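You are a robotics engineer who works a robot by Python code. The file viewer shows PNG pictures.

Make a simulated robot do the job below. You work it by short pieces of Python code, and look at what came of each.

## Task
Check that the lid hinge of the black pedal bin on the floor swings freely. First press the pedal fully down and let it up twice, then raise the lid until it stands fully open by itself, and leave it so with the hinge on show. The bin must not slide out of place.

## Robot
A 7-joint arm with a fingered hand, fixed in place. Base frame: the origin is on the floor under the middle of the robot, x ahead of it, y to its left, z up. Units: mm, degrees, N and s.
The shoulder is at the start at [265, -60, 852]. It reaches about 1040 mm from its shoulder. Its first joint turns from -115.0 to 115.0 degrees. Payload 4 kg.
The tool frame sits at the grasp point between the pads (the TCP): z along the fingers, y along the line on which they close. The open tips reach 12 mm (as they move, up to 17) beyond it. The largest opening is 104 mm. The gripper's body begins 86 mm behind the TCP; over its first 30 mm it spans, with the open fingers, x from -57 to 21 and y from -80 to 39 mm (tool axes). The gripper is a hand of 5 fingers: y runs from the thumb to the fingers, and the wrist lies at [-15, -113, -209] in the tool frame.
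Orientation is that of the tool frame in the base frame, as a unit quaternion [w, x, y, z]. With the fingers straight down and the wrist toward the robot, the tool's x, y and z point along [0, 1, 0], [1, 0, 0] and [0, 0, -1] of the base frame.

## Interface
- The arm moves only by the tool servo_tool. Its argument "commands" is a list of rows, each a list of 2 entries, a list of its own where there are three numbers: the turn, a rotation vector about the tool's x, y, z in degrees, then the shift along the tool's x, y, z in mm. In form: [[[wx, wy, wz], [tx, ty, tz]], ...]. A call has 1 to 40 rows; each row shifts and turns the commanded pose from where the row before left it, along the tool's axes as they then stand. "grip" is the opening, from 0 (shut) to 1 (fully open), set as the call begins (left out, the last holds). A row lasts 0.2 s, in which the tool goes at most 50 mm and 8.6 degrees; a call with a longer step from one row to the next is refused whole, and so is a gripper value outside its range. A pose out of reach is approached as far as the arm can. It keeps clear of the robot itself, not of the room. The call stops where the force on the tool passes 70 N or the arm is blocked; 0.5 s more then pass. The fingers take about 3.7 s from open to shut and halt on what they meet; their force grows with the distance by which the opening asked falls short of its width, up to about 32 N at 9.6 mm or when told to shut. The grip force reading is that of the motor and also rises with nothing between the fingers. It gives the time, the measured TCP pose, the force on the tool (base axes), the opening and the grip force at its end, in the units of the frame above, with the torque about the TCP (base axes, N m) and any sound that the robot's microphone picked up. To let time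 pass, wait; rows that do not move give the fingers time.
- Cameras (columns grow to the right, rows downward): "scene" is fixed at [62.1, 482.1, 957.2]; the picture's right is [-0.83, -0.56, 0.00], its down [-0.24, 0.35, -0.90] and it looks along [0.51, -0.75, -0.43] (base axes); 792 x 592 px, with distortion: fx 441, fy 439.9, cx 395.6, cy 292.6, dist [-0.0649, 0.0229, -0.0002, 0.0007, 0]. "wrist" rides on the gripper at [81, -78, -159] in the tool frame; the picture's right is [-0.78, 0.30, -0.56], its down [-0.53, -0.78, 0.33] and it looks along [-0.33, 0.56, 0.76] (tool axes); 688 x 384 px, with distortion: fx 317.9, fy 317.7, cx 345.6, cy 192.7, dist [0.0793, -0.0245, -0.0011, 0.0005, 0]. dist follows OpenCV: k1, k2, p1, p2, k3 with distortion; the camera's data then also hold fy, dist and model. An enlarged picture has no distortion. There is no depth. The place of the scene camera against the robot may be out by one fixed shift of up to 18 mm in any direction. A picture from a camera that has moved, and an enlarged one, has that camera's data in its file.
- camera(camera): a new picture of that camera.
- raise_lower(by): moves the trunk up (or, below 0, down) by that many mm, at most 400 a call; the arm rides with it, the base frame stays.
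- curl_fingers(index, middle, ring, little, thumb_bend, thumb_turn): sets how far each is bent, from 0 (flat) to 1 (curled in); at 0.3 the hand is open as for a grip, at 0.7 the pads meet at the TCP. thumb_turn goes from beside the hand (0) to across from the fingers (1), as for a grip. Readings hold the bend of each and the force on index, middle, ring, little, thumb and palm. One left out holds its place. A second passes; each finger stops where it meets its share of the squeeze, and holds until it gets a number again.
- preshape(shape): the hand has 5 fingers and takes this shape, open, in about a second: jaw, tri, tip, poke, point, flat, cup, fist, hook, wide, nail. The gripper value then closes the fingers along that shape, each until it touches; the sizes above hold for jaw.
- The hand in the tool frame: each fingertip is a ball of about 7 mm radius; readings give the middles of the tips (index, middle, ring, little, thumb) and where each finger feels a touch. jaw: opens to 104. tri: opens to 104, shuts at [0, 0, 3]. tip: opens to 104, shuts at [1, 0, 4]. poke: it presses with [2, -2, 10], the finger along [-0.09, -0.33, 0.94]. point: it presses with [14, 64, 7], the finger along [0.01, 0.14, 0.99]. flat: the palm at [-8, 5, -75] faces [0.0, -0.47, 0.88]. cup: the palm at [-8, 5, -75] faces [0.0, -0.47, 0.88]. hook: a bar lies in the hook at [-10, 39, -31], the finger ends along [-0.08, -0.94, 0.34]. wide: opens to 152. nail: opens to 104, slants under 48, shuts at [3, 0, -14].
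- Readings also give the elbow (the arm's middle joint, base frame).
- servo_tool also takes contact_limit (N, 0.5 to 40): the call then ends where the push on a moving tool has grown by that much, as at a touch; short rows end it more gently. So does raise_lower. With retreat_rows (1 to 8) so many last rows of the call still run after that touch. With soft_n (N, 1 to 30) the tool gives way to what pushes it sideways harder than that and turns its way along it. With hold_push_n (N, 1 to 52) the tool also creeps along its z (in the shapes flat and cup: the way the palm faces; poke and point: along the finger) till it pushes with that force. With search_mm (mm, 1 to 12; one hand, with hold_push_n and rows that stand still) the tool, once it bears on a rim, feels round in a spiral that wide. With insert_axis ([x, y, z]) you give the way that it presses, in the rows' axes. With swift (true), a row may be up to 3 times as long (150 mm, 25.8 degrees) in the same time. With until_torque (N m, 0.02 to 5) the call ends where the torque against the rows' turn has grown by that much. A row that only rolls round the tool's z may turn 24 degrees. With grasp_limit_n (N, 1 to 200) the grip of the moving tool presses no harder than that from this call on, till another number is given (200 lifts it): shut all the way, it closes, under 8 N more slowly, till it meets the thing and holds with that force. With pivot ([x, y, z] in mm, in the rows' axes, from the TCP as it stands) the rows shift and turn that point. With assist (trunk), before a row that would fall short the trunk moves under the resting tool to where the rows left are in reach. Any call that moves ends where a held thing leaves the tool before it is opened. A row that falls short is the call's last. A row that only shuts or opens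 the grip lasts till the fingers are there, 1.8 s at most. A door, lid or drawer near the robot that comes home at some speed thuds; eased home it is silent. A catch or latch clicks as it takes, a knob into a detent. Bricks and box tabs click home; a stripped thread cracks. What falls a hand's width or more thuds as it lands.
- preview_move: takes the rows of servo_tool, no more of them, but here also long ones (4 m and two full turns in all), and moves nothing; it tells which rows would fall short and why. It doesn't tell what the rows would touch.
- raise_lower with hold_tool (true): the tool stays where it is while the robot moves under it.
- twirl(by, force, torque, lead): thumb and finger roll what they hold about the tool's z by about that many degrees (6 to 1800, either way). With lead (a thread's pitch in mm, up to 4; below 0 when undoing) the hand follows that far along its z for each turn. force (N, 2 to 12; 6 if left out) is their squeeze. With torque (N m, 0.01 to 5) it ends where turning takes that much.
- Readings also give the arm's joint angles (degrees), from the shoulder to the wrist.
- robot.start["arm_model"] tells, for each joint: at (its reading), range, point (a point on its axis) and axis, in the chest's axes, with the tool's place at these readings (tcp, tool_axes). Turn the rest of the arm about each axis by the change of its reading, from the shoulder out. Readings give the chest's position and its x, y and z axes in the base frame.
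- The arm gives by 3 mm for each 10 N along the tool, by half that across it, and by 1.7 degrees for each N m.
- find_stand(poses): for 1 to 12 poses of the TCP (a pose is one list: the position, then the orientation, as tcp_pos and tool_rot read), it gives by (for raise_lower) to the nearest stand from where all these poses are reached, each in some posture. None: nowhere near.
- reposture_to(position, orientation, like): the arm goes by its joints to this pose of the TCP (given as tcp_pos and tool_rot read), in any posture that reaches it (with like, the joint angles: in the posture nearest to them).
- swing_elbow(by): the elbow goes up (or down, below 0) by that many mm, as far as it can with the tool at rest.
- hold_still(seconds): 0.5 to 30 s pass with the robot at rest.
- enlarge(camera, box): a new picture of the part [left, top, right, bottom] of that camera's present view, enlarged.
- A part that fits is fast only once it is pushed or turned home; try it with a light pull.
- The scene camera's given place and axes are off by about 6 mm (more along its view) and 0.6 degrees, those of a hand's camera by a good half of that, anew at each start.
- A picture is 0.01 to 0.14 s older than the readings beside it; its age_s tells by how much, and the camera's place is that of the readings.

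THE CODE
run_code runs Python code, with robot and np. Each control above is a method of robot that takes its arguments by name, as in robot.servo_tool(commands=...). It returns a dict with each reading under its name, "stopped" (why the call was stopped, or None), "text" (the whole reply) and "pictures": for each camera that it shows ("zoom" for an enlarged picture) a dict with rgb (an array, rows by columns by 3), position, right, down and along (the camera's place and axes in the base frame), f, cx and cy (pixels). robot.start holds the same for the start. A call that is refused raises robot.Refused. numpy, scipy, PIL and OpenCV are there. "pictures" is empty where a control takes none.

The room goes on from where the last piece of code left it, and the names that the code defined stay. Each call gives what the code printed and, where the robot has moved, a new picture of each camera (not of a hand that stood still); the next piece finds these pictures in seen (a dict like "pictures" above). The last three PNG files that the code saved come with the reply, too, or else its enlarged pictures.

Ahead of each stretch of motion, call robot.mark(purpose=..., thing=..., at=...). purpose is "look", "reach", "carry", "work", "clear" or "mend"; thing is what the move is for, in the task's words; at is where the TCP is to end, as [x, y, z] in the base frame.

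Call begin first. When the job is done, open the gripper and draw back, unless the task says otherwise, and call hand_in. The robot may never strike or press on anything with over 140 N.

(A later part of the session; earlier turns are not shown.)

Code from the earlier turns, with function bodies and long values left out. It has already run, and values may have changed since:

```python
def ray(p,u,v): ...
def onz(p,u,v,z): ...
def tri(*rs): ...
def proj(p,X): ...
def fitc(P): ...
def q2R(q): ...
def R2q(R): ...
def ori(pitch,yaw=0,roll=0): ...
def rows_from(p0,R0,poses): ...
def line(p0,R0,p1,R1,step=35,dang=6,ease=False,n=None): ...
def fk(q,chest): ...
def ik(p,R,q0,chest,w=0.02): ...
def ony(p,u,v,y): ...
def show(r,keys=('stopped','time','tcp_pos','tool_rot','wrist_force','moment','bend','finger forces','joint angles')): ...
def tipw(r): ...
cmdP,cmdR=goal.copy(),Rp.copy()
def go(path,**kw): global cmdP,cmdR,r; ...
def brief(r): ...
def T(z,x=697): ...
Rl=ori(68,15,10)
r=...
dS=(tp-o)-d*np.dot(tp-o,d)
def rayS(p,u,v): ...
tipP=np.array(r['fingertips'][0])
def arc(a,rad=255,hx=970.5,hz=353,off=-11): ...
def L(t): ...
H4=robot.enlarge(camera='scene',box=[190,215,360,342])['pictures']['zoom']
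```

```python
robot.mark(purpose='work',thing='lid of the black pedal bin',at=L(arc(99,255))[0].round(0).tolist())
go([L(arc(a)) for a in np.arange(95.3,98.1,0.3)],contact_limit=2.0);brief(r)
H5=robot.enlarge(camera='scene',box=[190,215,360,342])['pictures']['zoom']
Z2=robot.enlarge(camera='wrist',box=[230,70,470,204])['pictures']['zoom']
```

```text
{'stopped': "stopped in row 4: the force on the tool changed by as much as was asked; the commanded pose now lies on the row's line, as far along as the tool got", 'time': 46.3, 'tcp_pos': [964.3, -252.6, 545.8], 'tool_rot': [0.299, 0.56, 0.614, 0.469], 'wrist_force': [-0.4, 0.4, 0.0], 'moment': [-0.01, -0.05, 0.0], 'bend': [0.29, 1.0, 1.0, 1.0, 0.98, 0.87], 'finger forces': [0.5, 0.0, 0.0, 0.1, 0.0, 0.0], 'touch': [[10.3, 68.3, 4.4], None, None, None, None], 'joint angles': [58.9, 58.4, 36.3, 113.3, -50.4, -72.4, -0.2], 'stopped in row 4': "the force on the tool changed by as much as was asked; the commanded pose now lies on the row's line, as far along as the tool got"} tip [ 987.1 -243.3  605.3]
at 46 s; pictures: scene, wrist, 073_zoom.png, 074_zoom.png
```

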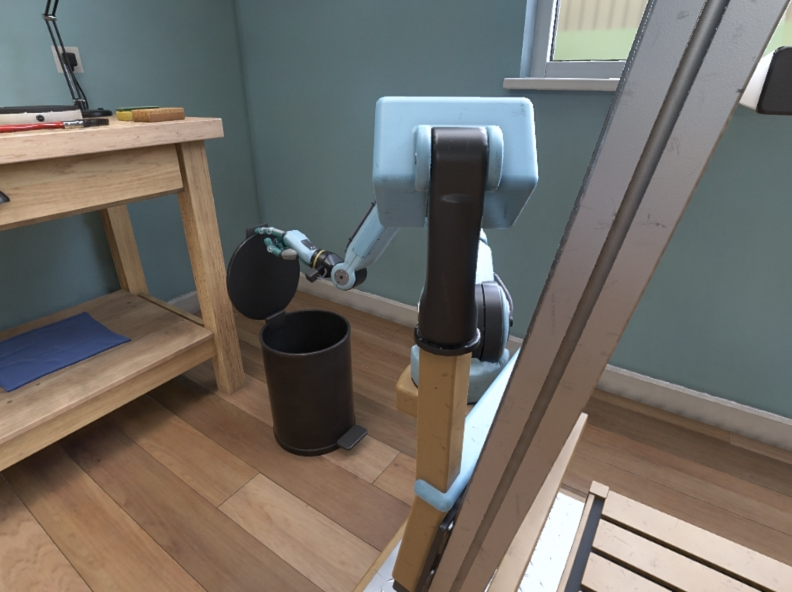

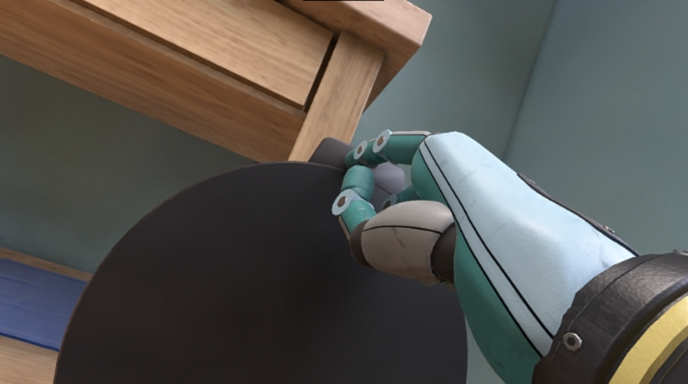

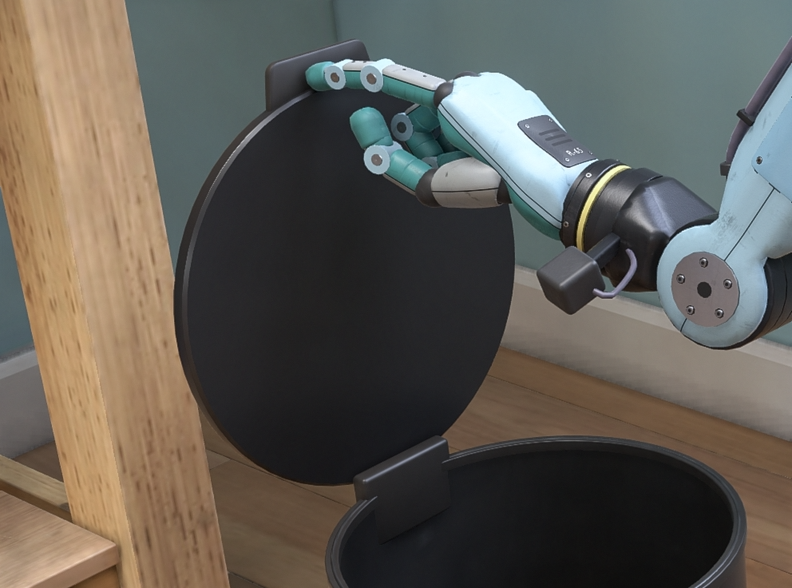

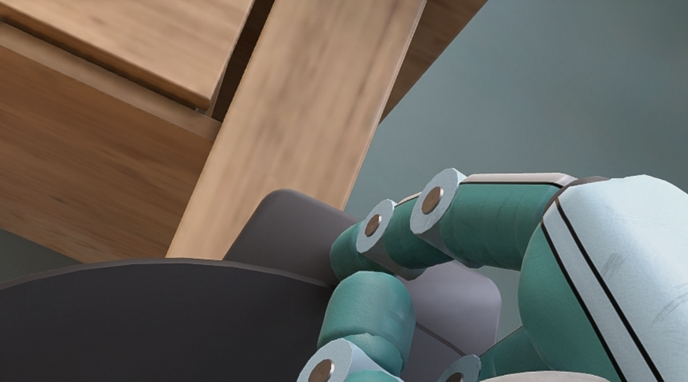

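```python
end=np.array([620,-400,570.]);Re=ori(45,15,0)
path=line(cmdP,cmdR,end,Re,step=42,ease=True)
t=robot.preview_move(commands=rows_from(cmdP,cmdR,path))['text'];print(t)
print([ (p+R@tipP).round(0).tolist() for p,R in path[:4]])
if t.startswith('every'):
    robot.mark(purpose='clear',thing='lid of the black pedal bin',at=end.tolist())
    go(path);brief(r)
    r=robot.preshape(shape='jaw');brief(r);print(r['opening'])
    H6=robot.enlarge(camera='scene',box=[190,215,360,342])['pictures']['zoom']
    F=robot.enlarge(camera='scene',box=[230,285,400,475])['pictures']['zoom']
```

```text
every row is in reach
fingertips at the last pose, as now bent (base frame): [[659.0, -375.0, 612.0], [579.0, -421.0, 604.0], [577.0, -438.0, 606.0], [577.0, -450.0, 609.0], [617.0, -382.0, 609.0]]
[[983.0, -246.0, 608.0], [969.0, -251.0, 608.0], [949.0, -259.0, 609.0], [923.0, -270.0, 610.0]]
{'stopped': None, 'time': 49.6, 'tcp_pos': [620.8, -402.2, 567.7], 'tool_rot': [0.233, 0.561, 0.733, 0.306], 'wrist_force': [-0.9, 0.2, -0.3], 'moment': [-0.02, -0.01, 0.0], 'bend': [0.29, 1.0, 1.0, 1.0, 0.98, 0.87], 'finger forces': [0.0, 0.0, 0.0, 0.1, 0.0, 0.0], 'joint angles': [90.4, 32.5, 16.2, 127.9, -97.4, -75.3, 21.5]} tip [ 659.8 -377.2  612.5]
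{'stopped': None, 'time': 50.5, 'tcp_pos': [620.8, -402.3, 567.7], 'tool_rot': [0.233, 0.561, 0.733, 0.306], 'wrist_force': [-0.4, 0.6, -0.3], 'moment': [0.01, -0.02, 0.0], 'bend': [0.3, 0.36, 0.37, 0.41, 0.34, 0.97], 'finger forces': [0.0, 0.0, 0.1, 0.0, 0.0, 0.1], 'joint angles': [90.4, 32.5, 16.2, 127.9, -97.4, -75.3, 21.5]} tip [ 661.1 -384.5  608. ]
94.1
at 51 s; pictures: scene, wrist, 079_zoom.png, 080_zoom.png
```

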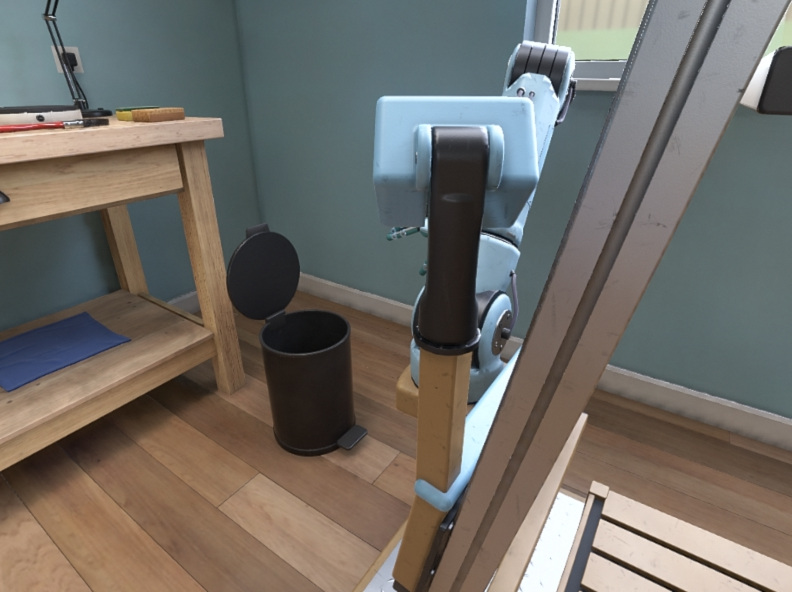

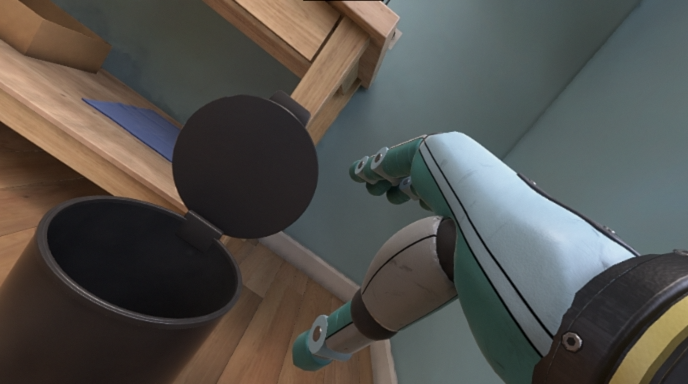

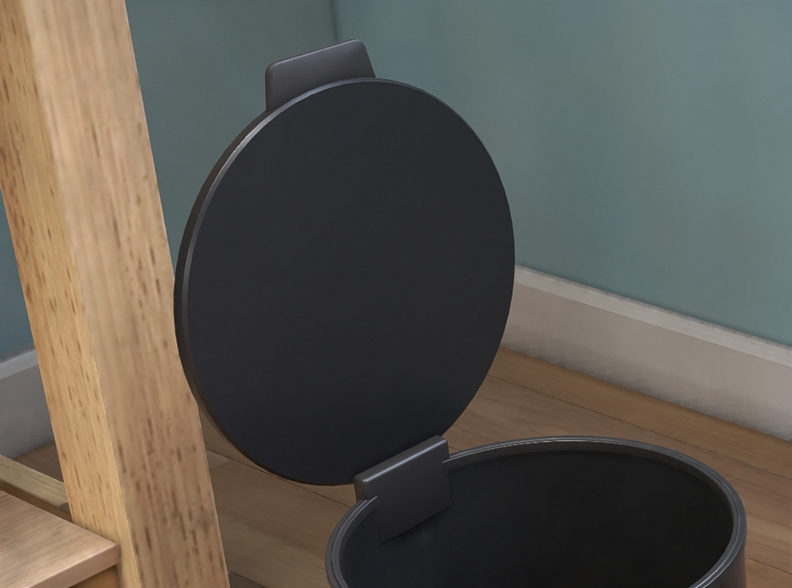

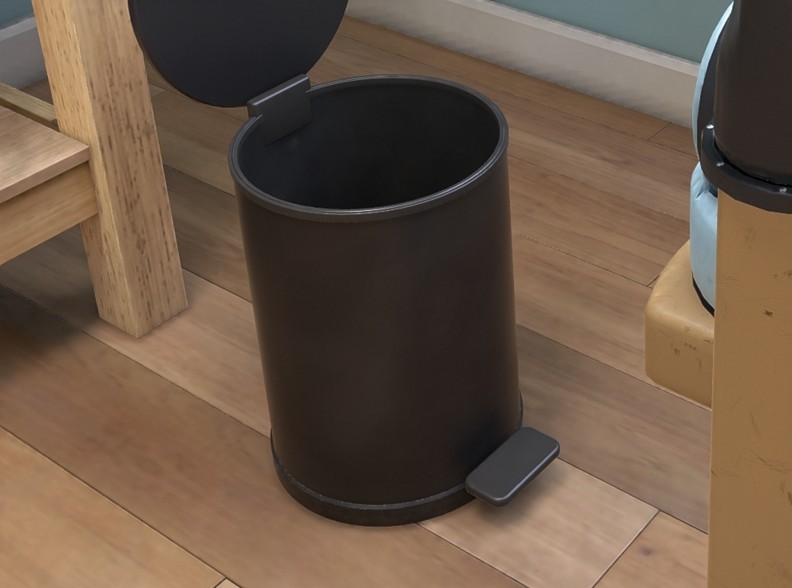

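Request:
hand_in()

```text
Handed in.
```

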